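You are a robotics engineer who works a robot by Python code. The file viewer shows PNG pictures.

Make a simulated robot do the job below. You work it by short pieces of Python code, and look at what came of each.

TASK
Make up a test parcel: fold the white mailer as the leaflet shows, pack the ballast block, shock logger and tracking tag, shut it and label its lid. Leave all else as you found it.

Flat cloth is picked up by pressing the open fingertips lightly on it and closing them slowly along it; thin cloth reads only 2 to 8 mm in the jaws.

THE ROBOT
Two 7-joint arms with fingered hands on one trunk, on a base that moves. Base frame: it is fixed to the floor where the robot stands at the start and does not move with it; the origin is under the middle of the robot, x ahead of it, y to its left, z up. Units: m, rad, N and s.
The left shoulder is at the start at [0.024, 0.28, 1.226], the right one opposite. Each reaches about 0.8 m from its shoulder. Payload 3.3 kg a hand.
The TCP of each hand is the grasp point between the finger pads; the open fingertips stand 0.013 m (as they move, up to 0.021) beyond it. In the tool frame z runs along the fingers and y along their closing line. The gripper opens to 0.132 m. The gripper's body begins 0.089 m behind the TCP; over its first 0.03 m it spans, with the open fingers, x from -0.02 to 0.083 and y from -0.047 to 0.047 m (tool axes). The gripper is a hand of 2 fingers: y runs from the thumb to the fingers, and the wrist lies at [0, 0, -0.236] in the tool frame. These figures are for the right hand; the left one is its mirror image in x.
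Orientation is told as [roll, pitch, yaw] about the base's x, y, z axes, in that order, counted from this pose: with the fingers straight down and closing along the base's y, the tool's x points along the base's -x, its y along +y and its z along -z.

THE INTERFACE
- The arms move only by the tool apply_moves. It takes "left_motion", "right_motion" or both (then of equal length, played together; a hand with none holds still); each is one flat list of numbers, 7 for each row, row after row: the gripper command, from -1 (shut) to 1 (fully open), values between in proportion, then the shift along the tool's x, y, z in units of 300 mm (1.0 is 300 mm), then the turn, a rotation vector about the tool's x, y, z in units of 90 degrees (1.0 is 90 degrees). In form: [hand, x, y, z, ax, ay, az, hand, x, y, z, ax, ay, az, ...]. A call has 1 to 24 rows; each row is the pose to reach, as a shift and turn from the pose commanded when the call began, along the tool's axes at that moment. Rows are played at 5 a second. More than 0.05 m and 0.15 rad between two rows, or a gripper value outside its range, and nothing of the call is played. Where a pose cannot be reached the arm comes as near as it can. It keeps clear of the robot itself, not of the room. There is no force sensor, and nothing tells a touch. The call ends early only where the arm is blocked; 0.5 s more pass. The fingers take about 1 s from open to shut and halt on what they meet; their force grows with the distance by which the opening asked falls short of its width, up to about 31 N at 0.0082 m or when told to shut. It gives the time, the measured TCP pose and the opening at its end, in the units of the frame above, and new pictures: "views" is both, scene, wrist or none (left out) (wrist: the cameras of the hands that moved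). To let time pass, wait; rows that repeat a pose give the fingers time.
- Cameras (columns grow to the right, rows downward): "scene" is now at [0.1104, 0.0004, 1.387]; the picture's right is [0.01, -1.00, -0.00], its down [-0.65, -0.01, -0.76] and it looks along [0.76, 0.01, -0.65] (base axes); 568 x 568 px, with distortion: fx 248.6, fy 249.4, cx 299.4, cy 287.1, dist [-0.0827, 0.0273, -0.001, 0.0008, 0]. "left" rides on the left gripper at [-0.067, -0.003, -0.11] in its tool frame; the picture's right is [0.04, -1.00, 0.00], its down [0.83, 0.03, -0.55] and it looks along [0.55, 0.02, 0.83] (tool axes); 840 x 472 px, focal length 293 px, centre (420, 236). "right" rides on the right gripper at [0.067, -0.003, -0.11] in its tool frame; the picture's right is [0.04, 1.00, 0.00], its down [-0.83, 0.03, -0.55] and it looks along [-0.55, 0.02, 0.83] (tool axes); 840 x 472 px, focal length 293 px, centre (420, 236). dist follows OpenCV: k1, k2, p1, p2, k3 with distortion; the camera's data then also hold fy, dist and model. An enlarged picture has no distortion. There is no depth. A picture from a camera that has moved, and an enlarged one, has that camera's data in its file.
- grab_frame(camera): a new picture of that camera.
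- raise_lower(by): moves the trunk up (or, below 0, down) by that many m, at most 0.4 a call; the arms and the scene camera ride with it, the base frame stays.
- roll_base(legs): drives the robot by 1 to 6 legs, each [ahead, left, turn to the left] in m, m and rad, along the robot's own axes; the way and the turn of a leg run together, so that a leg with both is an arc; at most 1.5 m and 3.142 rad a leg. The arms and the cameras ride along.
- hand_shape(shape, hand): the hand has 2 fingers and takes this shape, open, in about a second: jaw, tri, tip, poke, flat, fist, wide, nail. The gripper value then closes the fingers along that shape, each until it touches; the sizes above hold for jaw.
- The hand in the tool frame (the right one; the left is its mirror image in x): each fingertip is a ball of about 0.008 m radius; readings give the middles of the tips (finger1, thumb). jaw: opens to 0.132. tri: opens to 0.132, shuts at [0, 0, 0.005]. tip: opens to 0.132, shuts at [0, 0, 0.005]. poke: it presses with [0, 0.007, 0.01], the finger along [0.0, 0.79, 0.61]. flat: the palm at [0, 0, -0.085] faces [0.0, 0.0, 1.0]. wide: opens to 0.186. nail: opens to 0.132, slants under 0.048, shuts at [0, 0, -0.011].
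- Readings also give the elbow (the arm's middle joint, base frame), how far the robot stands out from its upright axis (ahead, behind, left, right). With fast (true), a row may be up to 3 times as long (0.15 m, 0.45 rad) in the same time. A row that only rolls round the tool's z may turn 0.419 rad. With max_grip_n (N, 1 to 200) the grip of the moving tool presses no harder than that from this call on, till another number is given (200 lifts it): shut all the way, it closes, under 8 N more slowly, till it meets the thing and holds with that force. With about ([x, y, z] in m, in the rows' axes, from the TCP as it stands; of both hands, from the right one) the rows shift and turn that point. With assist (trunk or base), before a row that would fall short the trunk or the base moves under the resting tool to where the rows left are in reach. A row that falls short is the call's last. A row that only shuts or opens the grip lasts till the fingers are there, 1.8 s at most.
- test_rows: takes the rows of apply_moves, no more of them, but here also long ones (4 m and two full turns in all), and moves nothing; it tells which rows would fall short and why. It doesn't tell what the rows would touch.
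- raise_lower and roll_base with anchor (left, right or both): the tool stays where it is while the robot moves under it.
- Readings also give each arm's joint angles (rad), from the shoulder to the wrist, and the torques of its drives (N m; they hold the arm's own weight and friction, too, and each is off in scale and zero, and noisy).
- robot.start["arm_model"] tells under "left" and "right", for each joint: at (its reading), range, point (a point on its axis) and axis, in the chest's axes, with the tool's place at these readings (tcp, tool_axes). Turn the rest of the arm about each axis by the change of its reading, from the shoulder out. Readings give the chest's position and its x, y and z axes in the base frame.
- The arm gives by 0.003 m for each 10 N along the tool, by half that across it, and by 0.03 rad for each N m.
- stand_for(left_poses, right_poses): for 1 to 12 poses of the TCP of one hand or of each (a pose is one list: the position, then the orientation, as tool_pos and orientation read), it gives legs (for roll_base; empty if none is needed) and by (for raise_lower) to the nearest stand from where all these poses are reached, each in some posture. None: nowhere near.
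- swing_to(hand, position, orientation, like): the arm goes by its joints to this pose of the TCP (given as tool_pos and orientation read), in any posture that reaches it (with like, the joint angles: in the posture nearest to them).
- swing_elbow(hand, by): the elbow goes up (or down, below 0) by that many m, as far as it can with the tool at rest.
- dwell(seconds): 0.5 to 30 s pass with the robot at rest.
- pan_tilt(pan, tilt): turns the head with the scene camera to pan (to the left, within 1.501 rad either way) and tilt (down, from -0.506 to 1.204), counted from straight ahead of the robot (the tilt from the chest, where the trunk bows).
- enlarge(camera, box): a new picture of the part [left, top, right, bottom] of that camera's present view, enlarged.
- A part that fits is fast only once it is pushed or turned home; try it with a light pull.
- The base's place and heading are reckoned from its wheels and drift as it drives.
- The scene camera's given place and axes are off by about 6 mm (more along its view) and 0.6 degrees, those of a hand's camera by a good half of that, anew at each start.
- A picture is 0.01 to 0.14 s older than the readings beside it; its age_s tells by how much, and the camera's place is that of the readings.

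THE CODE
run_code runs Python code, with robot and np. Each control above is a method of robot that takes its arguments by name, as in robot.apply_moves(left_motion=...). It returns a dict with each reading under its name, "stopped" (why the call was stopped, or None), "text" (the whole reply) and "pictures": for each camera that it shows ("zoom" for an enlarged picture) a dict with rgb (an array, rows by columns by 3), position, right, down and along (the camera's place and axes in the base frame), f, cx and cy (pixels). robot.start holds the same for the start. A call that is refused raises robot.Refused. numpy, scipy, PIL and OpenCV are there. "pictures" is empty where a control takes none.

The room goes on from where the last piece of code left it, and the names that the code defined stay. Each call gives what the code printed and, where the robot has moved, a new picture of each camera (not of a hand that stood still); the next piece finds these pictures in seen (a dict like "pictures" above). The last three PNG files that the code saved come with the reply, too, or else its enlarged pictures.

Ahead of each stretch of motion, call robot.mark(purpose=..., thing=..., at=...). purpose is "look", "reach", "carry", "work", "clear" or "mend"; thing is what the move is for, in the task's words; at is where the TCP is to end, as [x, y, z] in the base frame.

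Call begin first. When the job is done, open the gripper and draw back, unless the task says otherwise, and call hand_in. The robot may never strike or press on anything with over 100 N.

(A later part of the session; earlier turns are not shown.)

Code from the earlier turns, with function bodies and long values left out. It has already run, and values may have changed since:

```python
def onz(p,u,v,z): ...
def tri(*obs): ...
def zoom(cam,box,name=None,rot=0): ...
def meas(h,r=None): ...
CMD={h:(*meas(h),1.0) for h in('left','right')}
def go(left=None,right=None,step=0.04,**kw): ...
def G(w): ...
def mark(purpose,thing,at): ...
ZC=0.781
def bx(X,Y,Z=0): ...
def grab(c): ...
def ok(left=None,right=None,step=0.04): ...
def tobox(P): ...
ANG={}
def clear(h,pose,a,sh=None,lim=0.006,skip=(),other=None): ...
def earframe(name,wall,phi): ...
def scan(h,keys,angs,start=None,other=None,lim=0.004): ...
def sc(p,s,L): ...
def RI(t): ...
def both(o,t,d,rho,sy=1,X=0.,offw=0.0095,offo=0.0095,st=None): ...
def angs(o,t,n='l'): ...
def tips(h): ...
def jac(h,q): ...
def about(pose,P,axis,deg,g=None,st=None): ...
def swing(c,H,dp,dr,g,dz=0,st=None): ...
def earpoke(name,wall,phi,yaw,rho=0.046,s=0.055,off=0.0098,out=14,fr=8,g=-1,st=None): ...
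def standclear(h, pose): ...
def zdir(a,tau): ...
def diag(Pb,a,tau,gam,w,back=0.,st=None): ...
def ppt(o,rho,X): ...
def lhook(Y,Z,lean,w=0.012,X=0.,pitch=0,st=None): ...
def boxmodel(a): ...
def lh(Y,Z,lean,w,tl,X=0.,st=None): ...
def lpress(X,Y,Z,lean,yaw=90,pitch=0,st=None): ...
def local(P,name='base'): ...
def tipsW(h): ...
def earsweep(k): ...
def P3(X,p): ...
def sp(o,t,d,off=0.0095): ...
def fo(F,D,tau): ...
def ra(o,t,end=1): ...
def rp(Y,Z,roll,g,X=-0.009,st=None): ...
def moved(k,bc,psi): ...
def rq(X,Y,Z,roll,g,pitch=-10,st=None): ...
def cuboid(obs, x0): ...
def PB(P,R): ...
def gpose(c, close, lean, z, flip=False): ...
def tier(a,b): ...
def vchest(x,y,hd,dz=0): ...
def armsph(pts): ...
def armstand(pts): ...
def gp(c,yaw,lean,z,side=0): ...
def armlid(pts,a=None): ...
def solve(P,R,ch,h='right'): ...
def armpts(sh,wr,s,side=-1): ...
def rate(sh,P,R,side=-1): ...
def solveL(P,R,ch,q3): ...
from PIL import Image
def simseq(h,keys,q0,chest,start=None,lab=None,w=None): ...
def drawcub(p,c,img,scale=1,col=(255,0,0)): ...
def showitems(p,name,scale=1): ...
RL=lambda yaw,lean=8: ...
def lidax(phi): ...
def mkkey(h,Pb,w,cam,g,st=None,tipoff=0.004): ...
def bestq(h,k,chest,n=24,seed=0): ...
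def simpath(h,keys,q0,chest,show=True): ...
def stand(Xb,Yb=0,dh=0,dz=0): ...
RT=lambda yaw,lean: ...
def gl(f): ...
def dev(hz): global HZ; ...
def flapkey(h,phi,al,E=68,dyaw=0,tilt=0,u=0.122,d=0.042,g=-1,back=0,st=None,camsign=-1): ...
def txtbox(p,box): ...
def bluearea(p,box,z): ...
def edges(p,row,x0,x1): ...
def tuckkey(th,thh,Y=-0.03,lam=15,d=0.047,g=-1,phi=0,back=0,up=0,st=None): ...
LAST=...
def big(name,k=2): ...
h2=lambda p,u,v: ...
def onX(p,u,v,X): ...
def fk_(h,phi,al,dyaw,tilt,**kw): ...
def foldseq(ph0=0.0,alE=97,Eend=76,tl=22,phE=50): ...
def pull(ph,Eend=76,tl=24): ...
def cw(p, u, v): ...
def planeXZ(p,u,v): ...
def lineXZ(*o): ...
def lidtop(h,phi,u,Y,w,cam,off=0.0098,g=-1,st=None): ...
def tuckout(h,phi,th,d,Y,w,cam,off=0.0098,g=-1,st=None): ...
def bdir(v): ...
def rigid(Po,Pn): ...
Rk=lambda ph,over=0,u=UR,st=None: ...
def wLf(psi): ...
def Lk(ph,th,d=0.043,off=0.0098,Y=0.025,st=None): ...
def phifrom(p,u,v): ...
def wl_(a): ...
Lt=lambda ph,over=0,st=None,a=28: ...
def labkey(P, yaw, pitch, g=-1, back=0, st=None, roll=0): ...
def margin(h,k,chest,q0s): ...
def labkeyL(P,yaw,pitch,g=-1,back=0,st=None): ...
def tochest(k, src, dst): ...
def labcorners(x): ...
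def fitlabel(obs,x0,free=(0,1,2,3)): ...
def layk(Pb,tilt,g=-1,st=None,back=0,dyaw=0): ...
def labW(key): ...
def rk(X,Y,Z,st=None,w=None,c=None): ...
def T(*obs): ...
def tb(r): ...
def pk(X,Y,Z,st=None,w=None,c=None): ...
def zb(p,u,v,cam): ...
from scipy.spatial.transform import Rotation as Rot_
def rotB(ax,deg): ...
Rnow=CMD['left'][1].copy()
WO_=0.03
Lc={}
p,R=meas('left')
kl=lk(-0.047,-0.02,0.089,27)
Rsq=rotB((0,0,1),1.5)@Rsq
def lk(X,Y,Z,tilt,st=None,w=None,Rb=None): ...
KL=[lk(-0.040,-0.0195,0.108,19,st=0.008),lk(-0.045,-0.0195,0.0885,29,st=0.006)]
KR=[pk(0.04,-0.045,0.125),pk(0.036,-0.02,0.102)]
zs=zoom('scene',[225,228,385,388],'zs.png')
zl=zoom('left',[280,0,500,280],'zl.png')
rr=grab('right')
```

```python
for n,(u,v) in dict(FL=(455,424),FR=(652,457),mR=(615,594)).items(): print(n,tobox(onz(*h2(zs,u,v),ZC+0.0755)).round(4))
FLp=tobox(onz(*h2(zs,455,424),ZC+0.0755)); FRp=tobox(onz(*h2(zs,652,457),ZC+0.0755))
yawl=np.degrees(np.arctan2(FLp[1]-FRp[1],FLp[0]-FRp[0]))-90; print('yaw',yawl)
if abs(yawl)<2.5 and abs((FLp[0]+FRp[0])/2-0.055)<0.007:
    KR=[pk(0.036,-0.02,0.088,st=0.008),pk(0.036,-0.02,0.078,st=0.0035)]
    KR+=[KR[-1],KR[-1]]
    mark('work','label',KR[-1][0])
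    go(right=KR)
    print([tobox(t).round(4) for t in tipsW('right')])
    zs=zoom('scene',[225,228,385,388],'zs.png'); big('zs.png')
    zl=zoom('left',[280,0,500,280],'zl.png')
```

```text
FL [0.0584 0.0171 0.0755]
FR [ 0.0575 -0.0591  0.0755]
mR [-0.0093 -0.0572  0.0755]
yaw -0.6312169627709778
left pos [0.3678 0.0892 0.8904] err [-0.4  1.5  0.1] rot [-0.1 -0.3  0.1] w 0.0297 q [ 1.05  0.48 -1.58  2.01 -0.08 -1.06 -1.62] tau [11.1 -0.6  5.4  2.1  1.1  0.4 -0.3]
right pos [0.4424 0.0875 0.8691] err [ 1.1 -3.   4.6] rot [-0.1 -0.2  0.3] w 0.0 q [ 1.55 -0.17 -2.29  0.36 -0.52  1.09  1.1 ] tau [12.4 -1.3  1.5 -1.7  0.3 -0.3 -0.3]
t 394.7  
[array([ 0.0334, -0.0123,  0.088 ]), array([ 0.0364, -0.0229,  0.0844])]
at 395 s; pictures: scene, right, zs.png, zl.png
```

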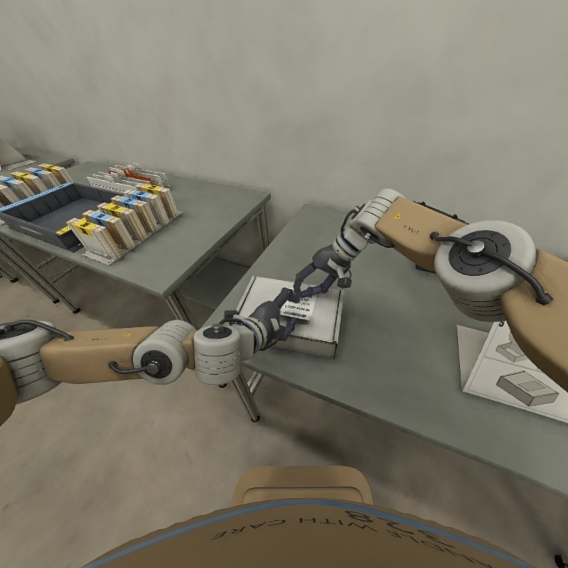

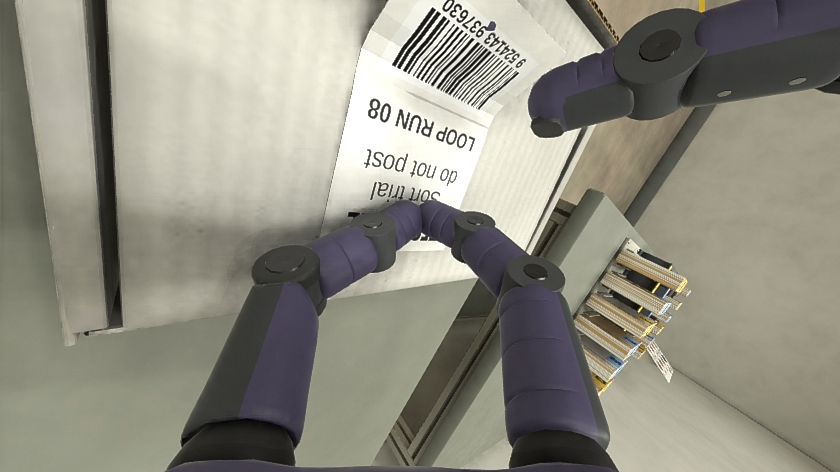

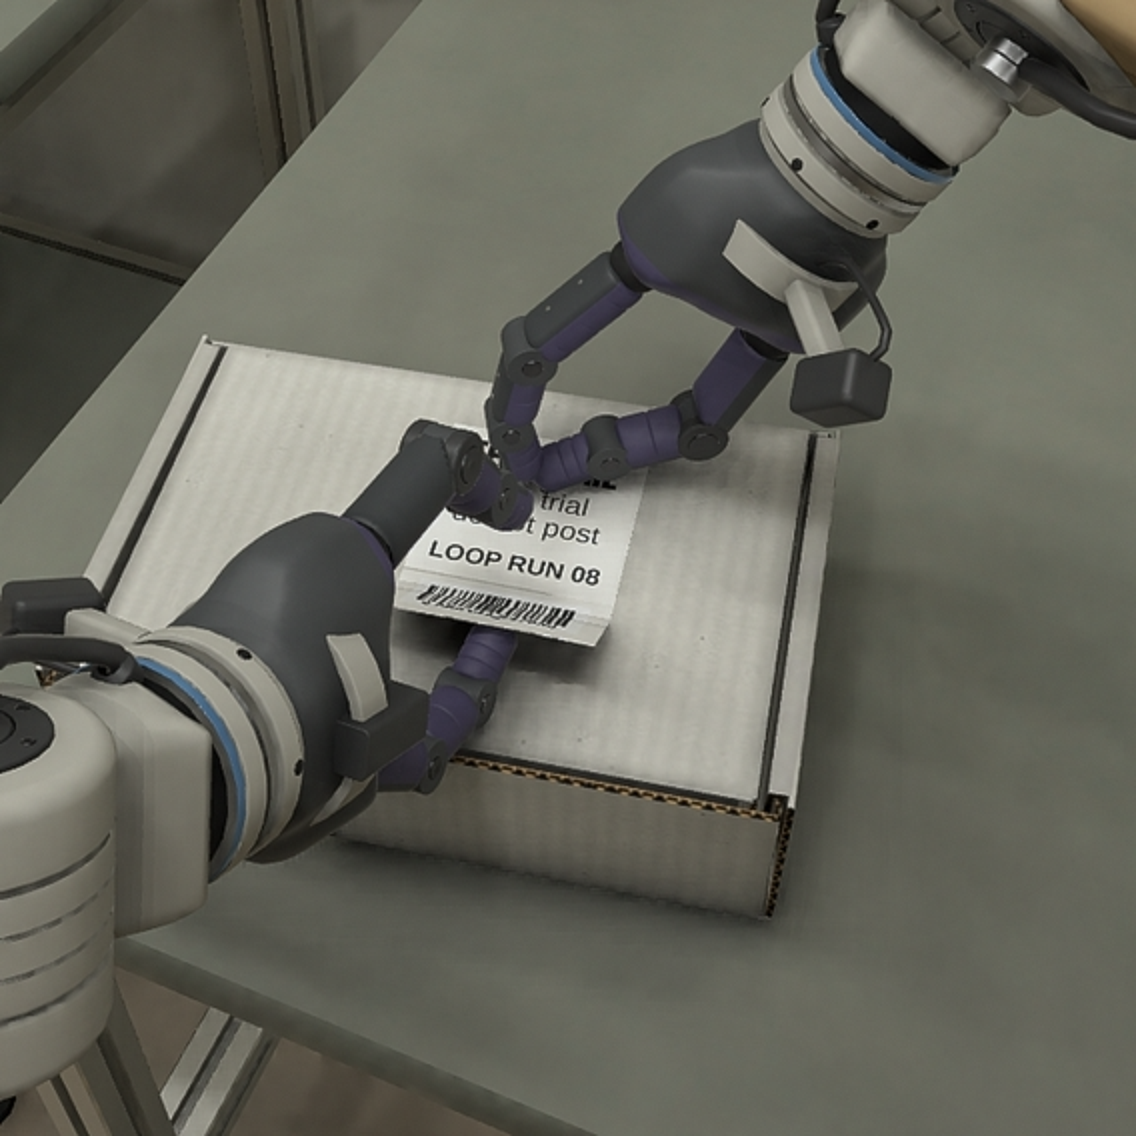

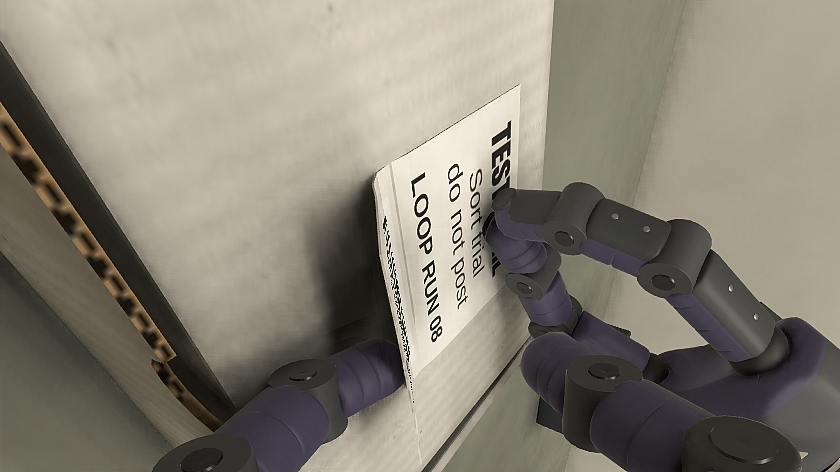

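```python
KR=[pk(0.034,-0.02,0.090,st=0.006),pk(0.008,-0.02,0.090,st=0.013),pk(0.006,-0.02,0.076,st=0.0047)]
KR+=[KR[-1],KR[-1]]
print(clear('left',CMD['left'],ANG,lim=0.0,other=KR[1]))
mark('work','label',KR[-1][0])
go(right=KR)
print([tobox(t).round(4) for t in tipsW('right')])
za=zoom('scene',[225,228,385,388],'za.png'); big('za.png')
KL=[lk(-0.053,-0.0195,0.0885,29,st=0.002)]
mark('clear','label',KL[-1][0])
go(left=KL)
print([tobox(t).round(4) for t in tipsW('left')],[tobox(t).round(4) for t in tipsW('right')])
zs=zoom('scene',[225,228,385,388],'zs.png'); big('zs.png')
zl=zoom('left',[280,0,500,280],'zl.png')
```

```text
{'other': 'ttip-fm+11'}
left pos [0.3672 0.0893 0.8908] err [-1.   1.6  0.5] rot [ 0.  -0.2  0.2] w 0.0291 q [ 1.05  0.48 -1.58  2.02 -0.08 -1.07 -1.61] tau [10.9 -0.5  5.3  1.6  1.   0.4 -0.3]
right pos [0.4127 0.087  0.8658] err [ 0.8 -1.9  5.1] rot [ 0.  -0.3  0.1] w 0.0 q [ 1.59 -0.   -1.99  0.74 -0.76  0.75  0.94] tau [ 9.1 -3.4  1.7  0.1 -0.2 -0.  -0.3]
t 396.8  
[array([ 0.0028, -0.0104,  0.0858]), array([ 0.0069, -0.021 ,  0.0823])]
left pos [0.3603 0.0872 0.8911] err [ 0.1 -0.2  0.8] rot [-0.  -0.3  0.1] w 0.0291 q [ 1.05  0.48 -1.6   2.04 -0.04 -1.09 -1.64] tau [10.7  0.9  5.   1.6  1.1  0.1 -0.4]
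right pos [0.4126 0.087  0.8658] err [ 0.7 -1.8  5.1] rot [ 0.  -0.3  0.1] w 0.0 q [ 1.59 -0.   -1.99  0.74 -0.76  0.75  0.94] tau [ 9.4 -3.   1.6  0.7 -0.1  0.  -0.3]
t 397.9  
[array([-0.0528, -0.0197,  0.0869]), array([-0.03  , -0.0209,  0.1276])] [array([ 0.0027, -0.0103,  0.0858]), array([ 0.0068, -0.021 ,  0.0823])]
at 398 s; pictures: scene, right, left, za.png, zs.png, zl.png
```

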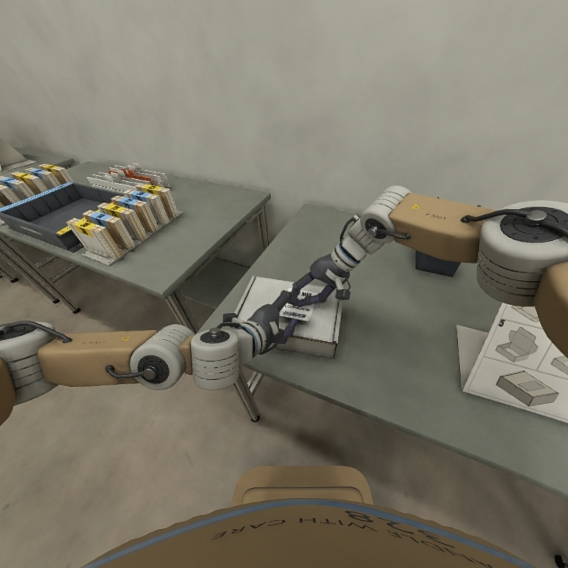

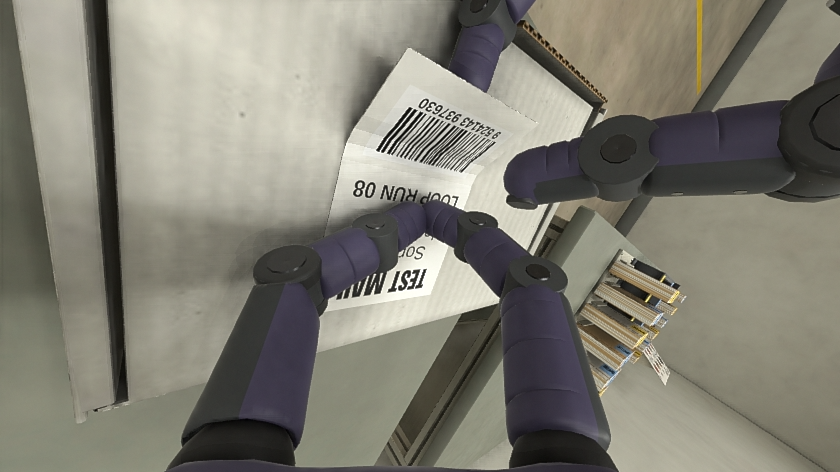

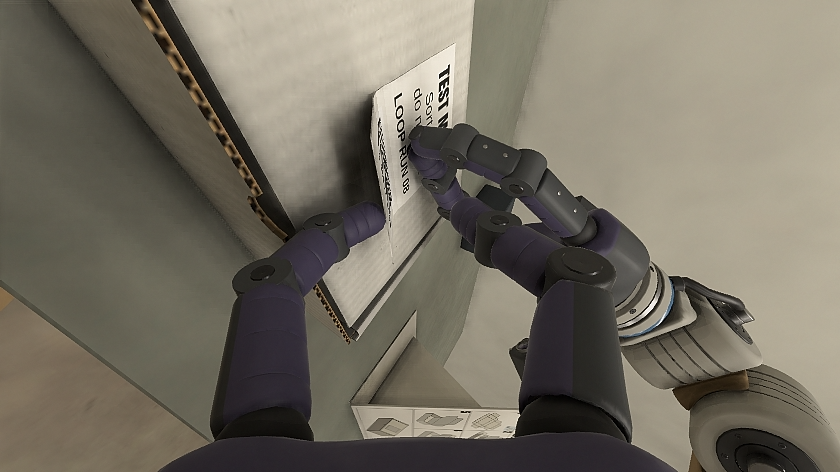

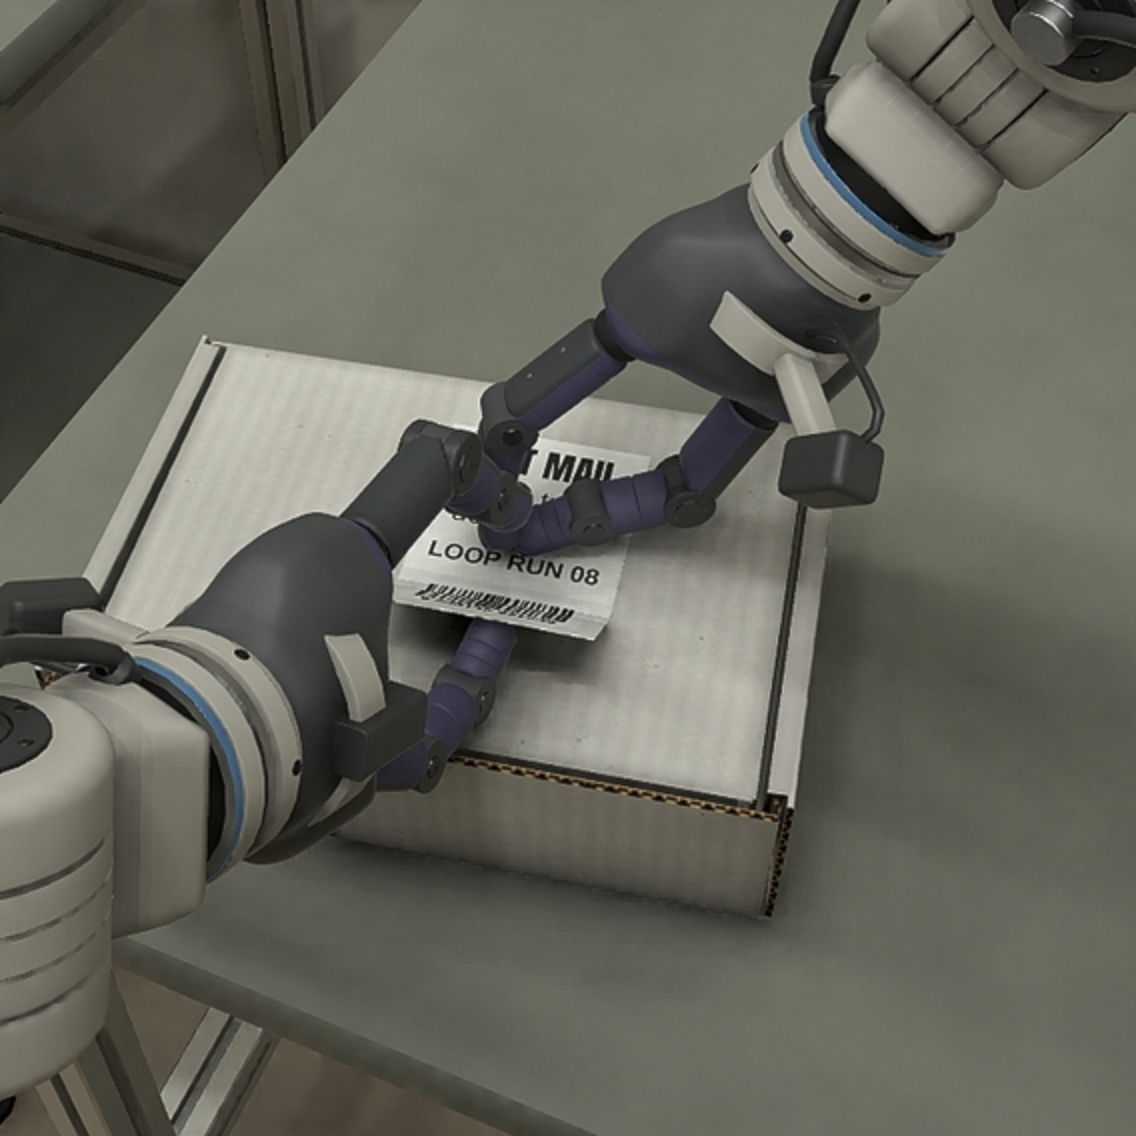

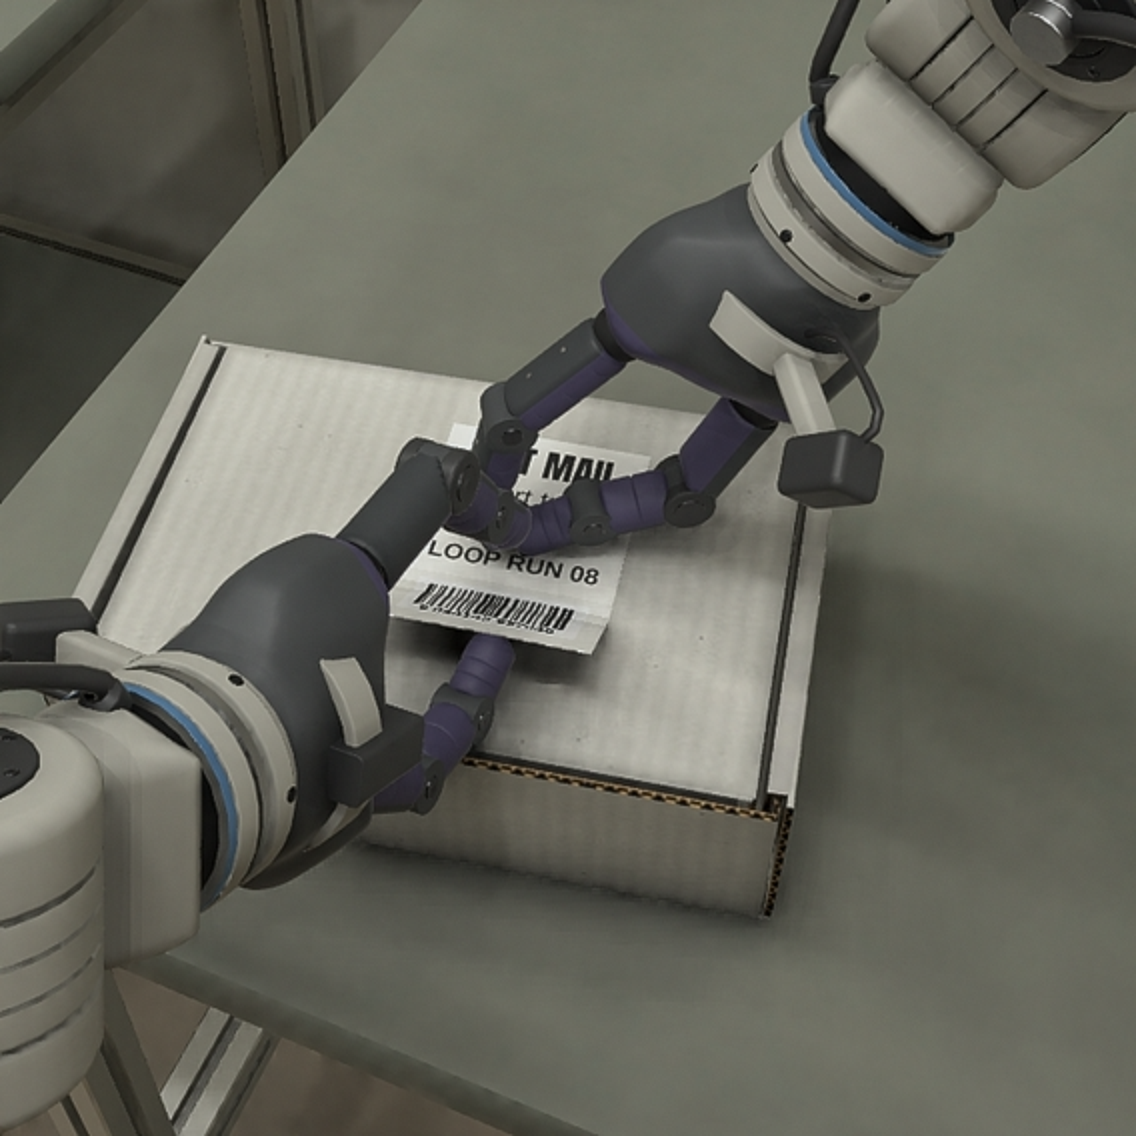

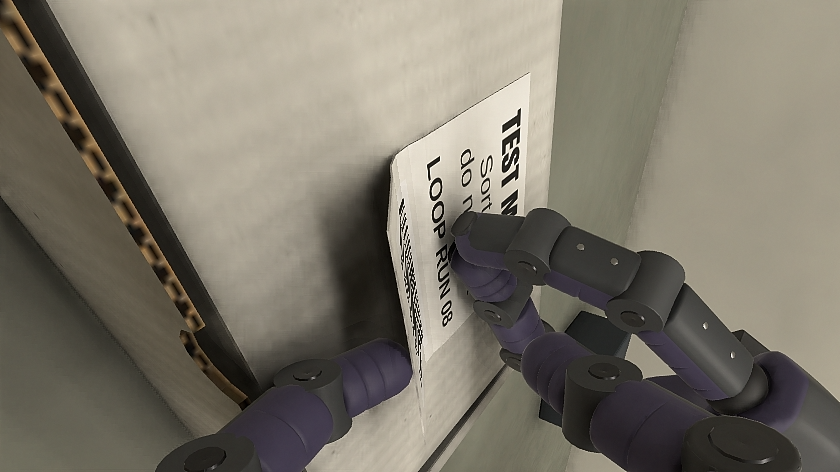

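```python
KL=[lk(-0.068,-0.0195,0.0885,29,st=0.005),lk(-0.088,-0.012,0.094,29,st=0.012),lk(-0.115,0.04,0.135,27,st=0.025,w=0.05),lk(-0.115,0.12,0.17,25,st=0.035,w=0.09)]
for k in KL: print(clear('left',k,ANG,lim=0.012,other=CMD['right']))
mark('clear','label',KL[-1][0])
go(left=KL)
zs=zoom('scene',[225,228,385,388],'zs.png'); big('zs.png')
rr=grab('right'); Image.fromarray(rr['rgb']).save('r.png')
```

```text
{'F': 'fm+9o', 'L': 'ftip+8o', 'T': 'ftip+9o'}
{}
{}
{}
left pos [0.3027 0.225  0.9958] err [-0.9  1.3 -3. ] rot [ 0.  -0.2  0.2] w 0.0881 q [ 1.41  1.08 -1.56  2.48 -0.47 -0.84 -1.18] tau [ 8.4  1.2  5.1 -0.5  1.3 -0.2 -0.4]
right pos [0.4128 0.087  0.8652] err [ 0.9 -1.8  4.5] rot [-0.2 -0.3 -0. ] w 0.0 q [ 1.59 -0.01 -1.99  0.73 -0.76  0.75  0.94] tau [ 9.8 -2.3  2.   0.3 -0.  -0.1 -0.3]
t 401.2
at 401 s; pictures: scene, left, zs.png, r.png
```

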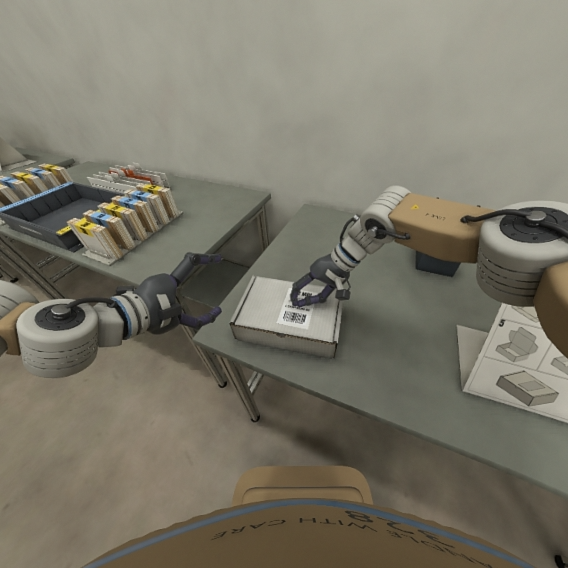

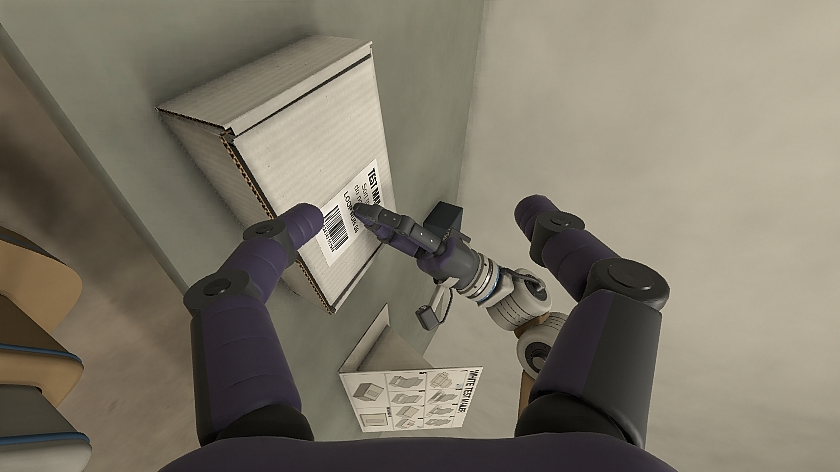

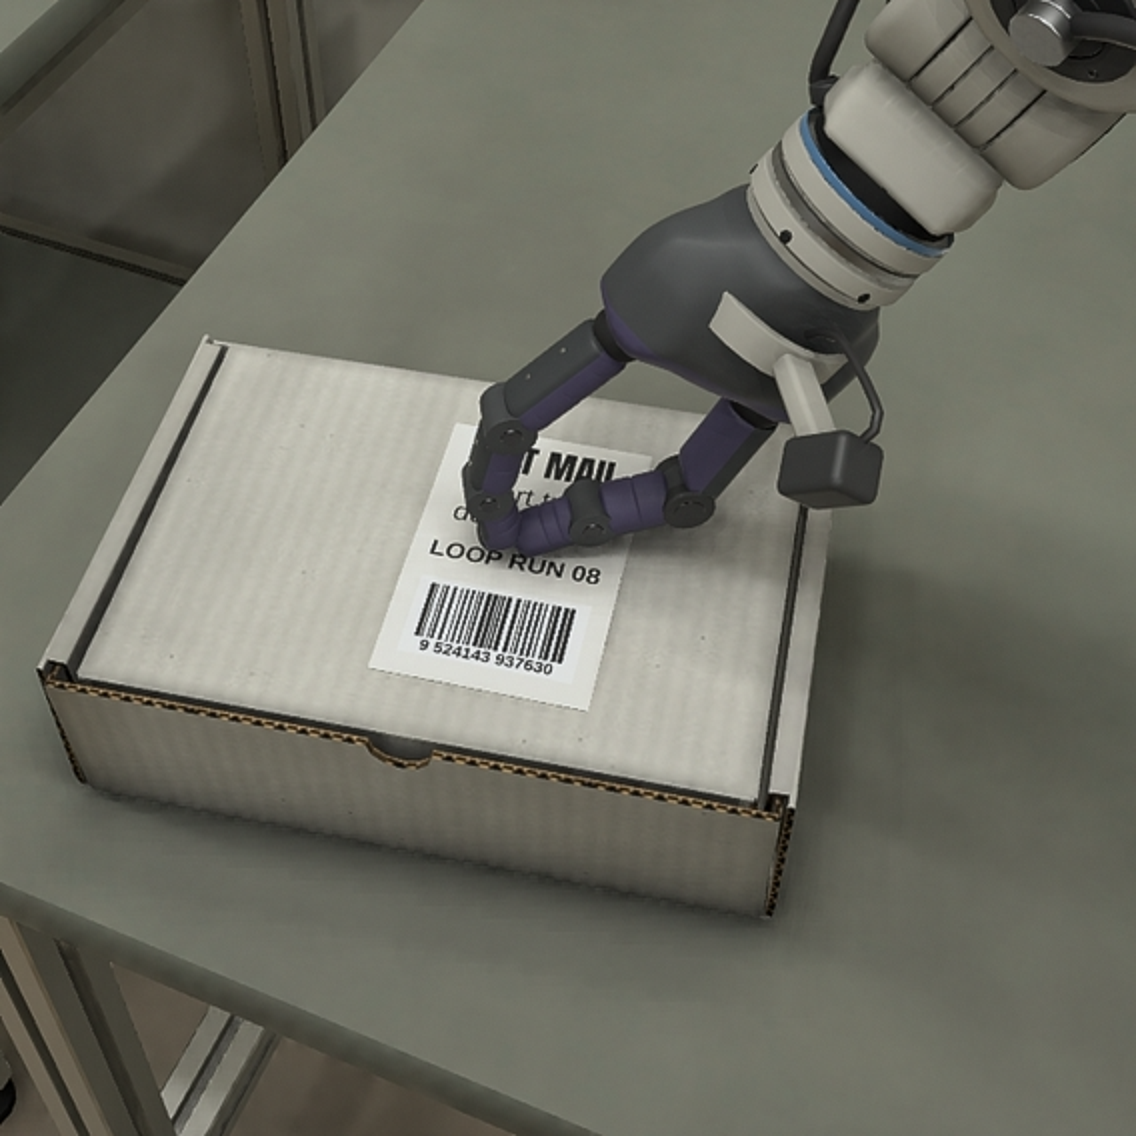

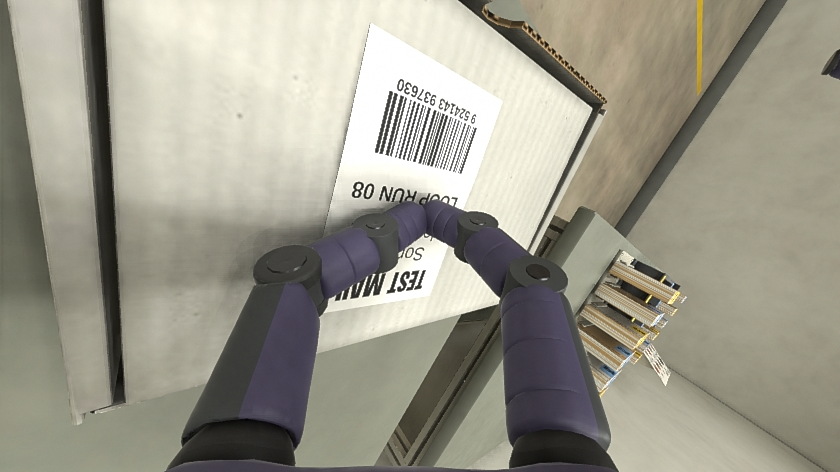

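```python
for n,(u,v) in dict(FL=(454,423),FR=(651,456),NR=(589,711),NL=(368,667),lNL=(77,675),lNR=(756,799),lFL=(227,346)).items(): print(n,tobox(onz(*h2(zs,u,v),ZC+0.075)).round(4))
def dab(X,Y,Z): return [pk(X,Y,0.091,st=0.03),pk(X,Y,Z,st=0.008),pk(X,Y,Z),pk(X,Y,Z),pk(X,Y,0.090,st=0.016)]
KR=[pk(0.006,-0.02,0.090,st=0.016)]+dab(-0.038,-0.02,0.075)
KR2=dab(-0.043,0.003,0.0755)+dab(0.044,0.003,0.077)+dab(0.044,-0.046,0.077)+dab(-0.043,-0.046,0.0755)
print(ok(right=KR+KR2))
mark('work','label',KR[2][0])
go(right=KR[:-1])
print([tobox(t).round(4) for t in tipsW('right')])
zs=zoom('scene',[225,228,385,388],'zs.png'); big('zs.png')
```

```text
FL [0.0587 0.0178 0.075 ]
FR [ 0.0578 -0.0585  0.075 ]
NR [-0.0594 -0.0575  0.075 ]
NL [-0.0579  0.0184  0.075 ]
lNL [-0.0819  0.1126  0.075 ]
lNR [-0.0807 -0.1152  0.075 ]
lFL [0.0806 0.1166 0.075 ]
TEST 37 rows: ['right hand would fall short: row 11, 12, 13, 14 (row 11: joint 3 at its end (1 is at the shoulder); short by 0.008 m and 0.0 rad; another posture of the arm reaches the last pose; with assist the robot looks for a place from which the rows are in reach)']
False
left pos [0.3031 0.225  0.9956] err [-0.5  1.3 -3.2] rot [ 0.  -0.2  0.2] w 0.0881 q [ 1.4   1.08 -1.56  2.47 -0.47 -0.84 -1.18] tau [ 8.4  1.   5.  -0.7  1.3 -0.  -0.4]
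right pos [0.3674 0.0824 0.8628] err [-0.4 -3.2  4.3] rot [ 0.1 -0.3  0. ] w 0.0 q [ 1.57  0.16 -1.82  1.12 -0.81  0.47  1.  ] tau [ 9.5 -1.3  2.1 -0.1 -0.2 -0.3 -0.3]
t 402.7  
[array([-0.0434, -0.0122,  0.0836]), array([-0.039 , -0.0234,  0.08  ])]
at 403 s; pictures: scene, right, zs.png
```

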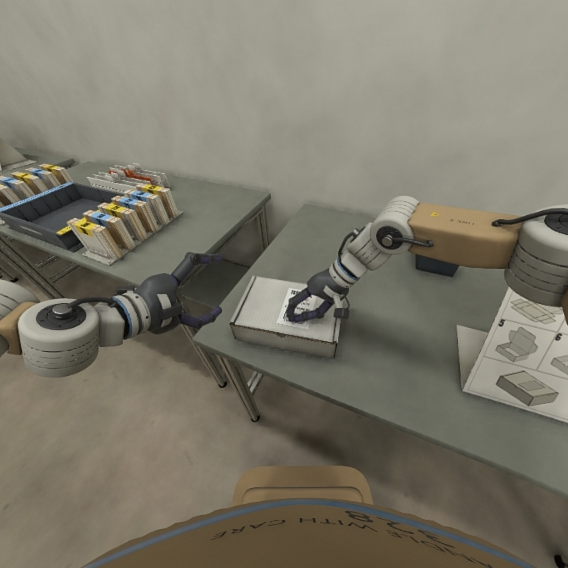

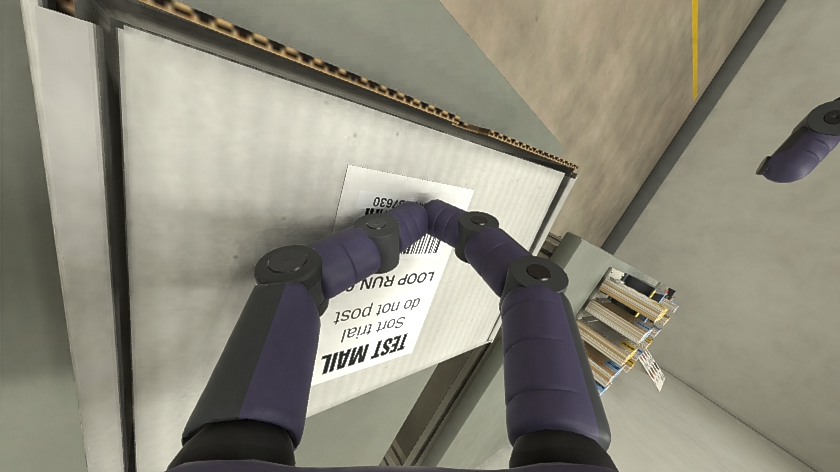

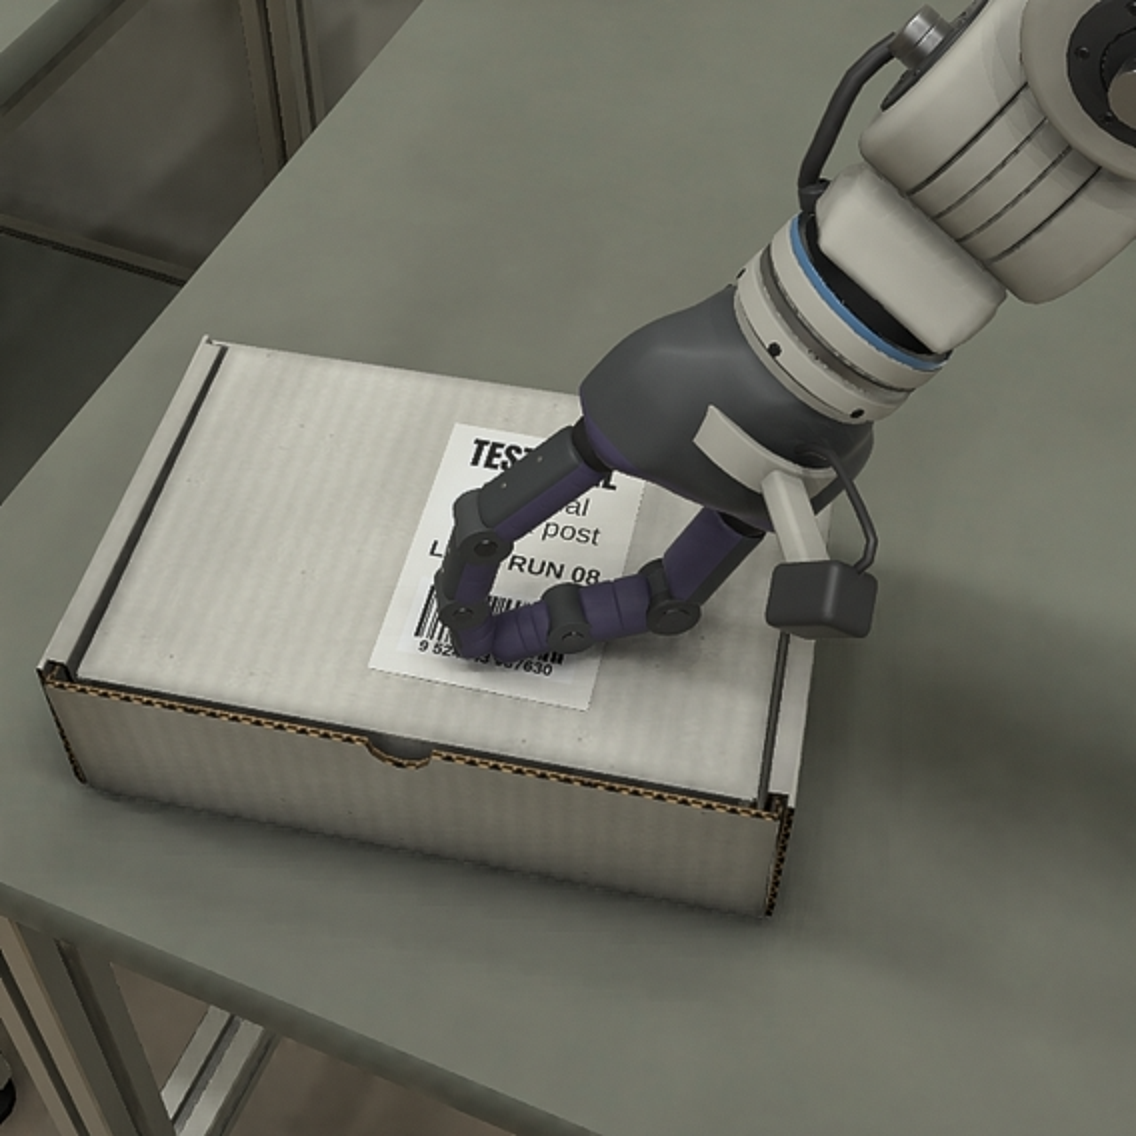

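```python
wR=np.array((0.02,-0.55,0.83));cR=np.array((-0.95,-0.25,-0.1))
p0,R0_,_=CMD['right'][:3]
def dab(X,Y,Z): return [pk(X,Y,0.092,st=0.035),pk(X,Y,Z,st=0.008),pk(X,Y,Z),pk(X,Y,Z),pk(X,Y,0.091,st=0.016)]
KR=[(p0+np.array([0,0,0.016]),R0_,-1,0.017)]+dab(-0.045,0.001,0.0755)+dab(0.045,0.001,0.077)+dab(0.045,-0.047,0.077)+dab(-0.045,-0.047,0.0755)
good=ok(right=KR); print(good,[clear('right',k,ANG,lim=0.008) for k in (KR[2],KR[-3])])
if good:
    mark('work','label',KR[-2][0])
    go(right=KR)
    print([tobox(t).round(4) for t in tipsW('right')])
    zs=zoom('scene',[225,228,385,388],'zs.png'); big('zs.png')
```

```text
True [{'L': 'ttip-8o'}, {'L': 'ttip-8o'}]
left pos [0.3033 0.2252 0.9954] err [-0.3  1.6 -3.4] rot [ 0.  -0.2  0.2] w 0.0881 q [ 1.41  1.08 -1.56  2.48 -0.47 -0.84 -1.18] tau [ 8.6  1.4  5.  -0.3  1.2 -0.2 -0.4]
right pos [0.3636 0.0585 0.8732] err [ 1.2  0.  -0.6] rot [-0.1 -0.   0.2] w 0.0 q [ 1.57  0.33 -1.71  1.52 -0.84  0.09  1.14] tau [12.8 -1.   5.7  0.1  0.9  0.  -0.3]
t 410.9  
[array([-0.0462, -0.0365,  0.0922]), array([-0.0433, -0.0471,  0.0872])]
at 411 s; pictures: scene, right, zs.png
```

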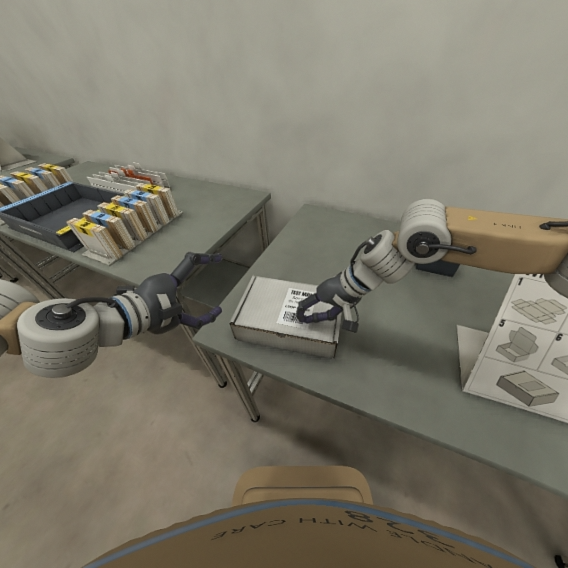

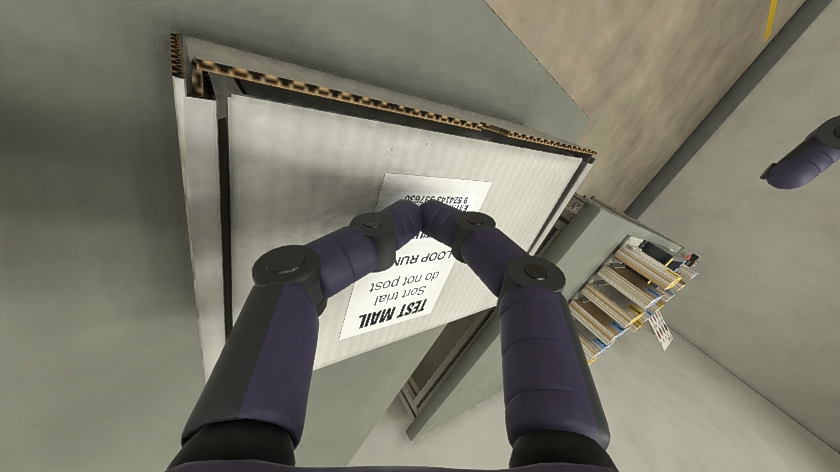

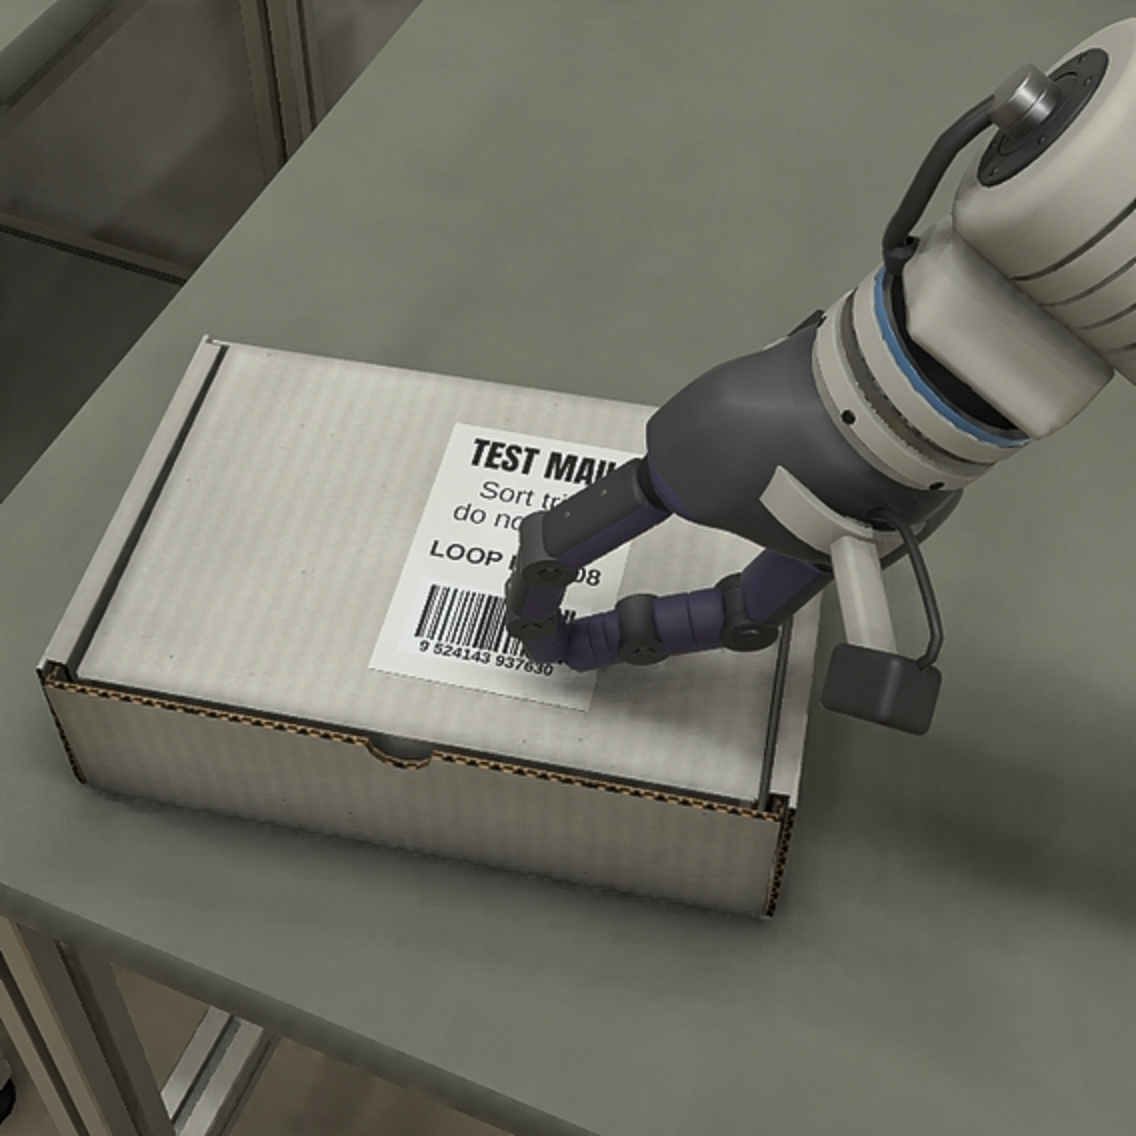

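```python
p0,Rr,_=CMD['right'][:3]
Rend=rk(0,0,0,w=(-0.15,-0.4,0.9),c=(-0.85,-0.45,-0.3))[1]
KR=[(p0+np.array([0,-0.008,0.04]),Rr,-1),(np.array([0.335,-0.06,1.0]),Rend,1)]
pl,Rl,_=CMD['left'][:3]
KL=[(pl+np.array([0,0,0.02]),Rl,1)]
print(standclear('right',KR[-1]),ok(left=KL,right=KR))
mark('clear','white mailer',KR[-1][0])
go(left=KL,right=KR,max_grip_n=200)
s=grab('scene'); Image.fromarray(s['rgb']).resize((1136,1136),Image.LANCZOS).save('s.png')
zs=zoom('scene',[220,245,355,380],'zs.png'); big('zs.png')
zq=zoom('scene',[448,290,568,425],'zq.png'); big('zq.png')
```

```text
('tm', np.float64(0.207)) True
left pos [0.3044 0.2247 1.0175] err [ 0.8  1.  -1.3] rot [ 0.  -0.1  0.1] w 0.1317 q [ 1.52  1.06 -1.55  2.49 -0.62 -0.81 -1.  ] tau [ 9.4  1.3  4.9 -1.   1.1 -0.4 -0.3]
right pos [ 0.3359 -0.0604  1.0012] err [ 0.9 -0.4  1.2] rot [-0.2 -0.1  0.2] w 0.1245 q [ 1.98  0.62 -1.64  2.1  -1.15  0.12  1.25] tau [10.5 -1.8  5.3 -1.3  0.6 -0.2 -0.3]
t 412.8
at 413 s; pictures: scene, right, left, s.png, zs.png, zq.png
```

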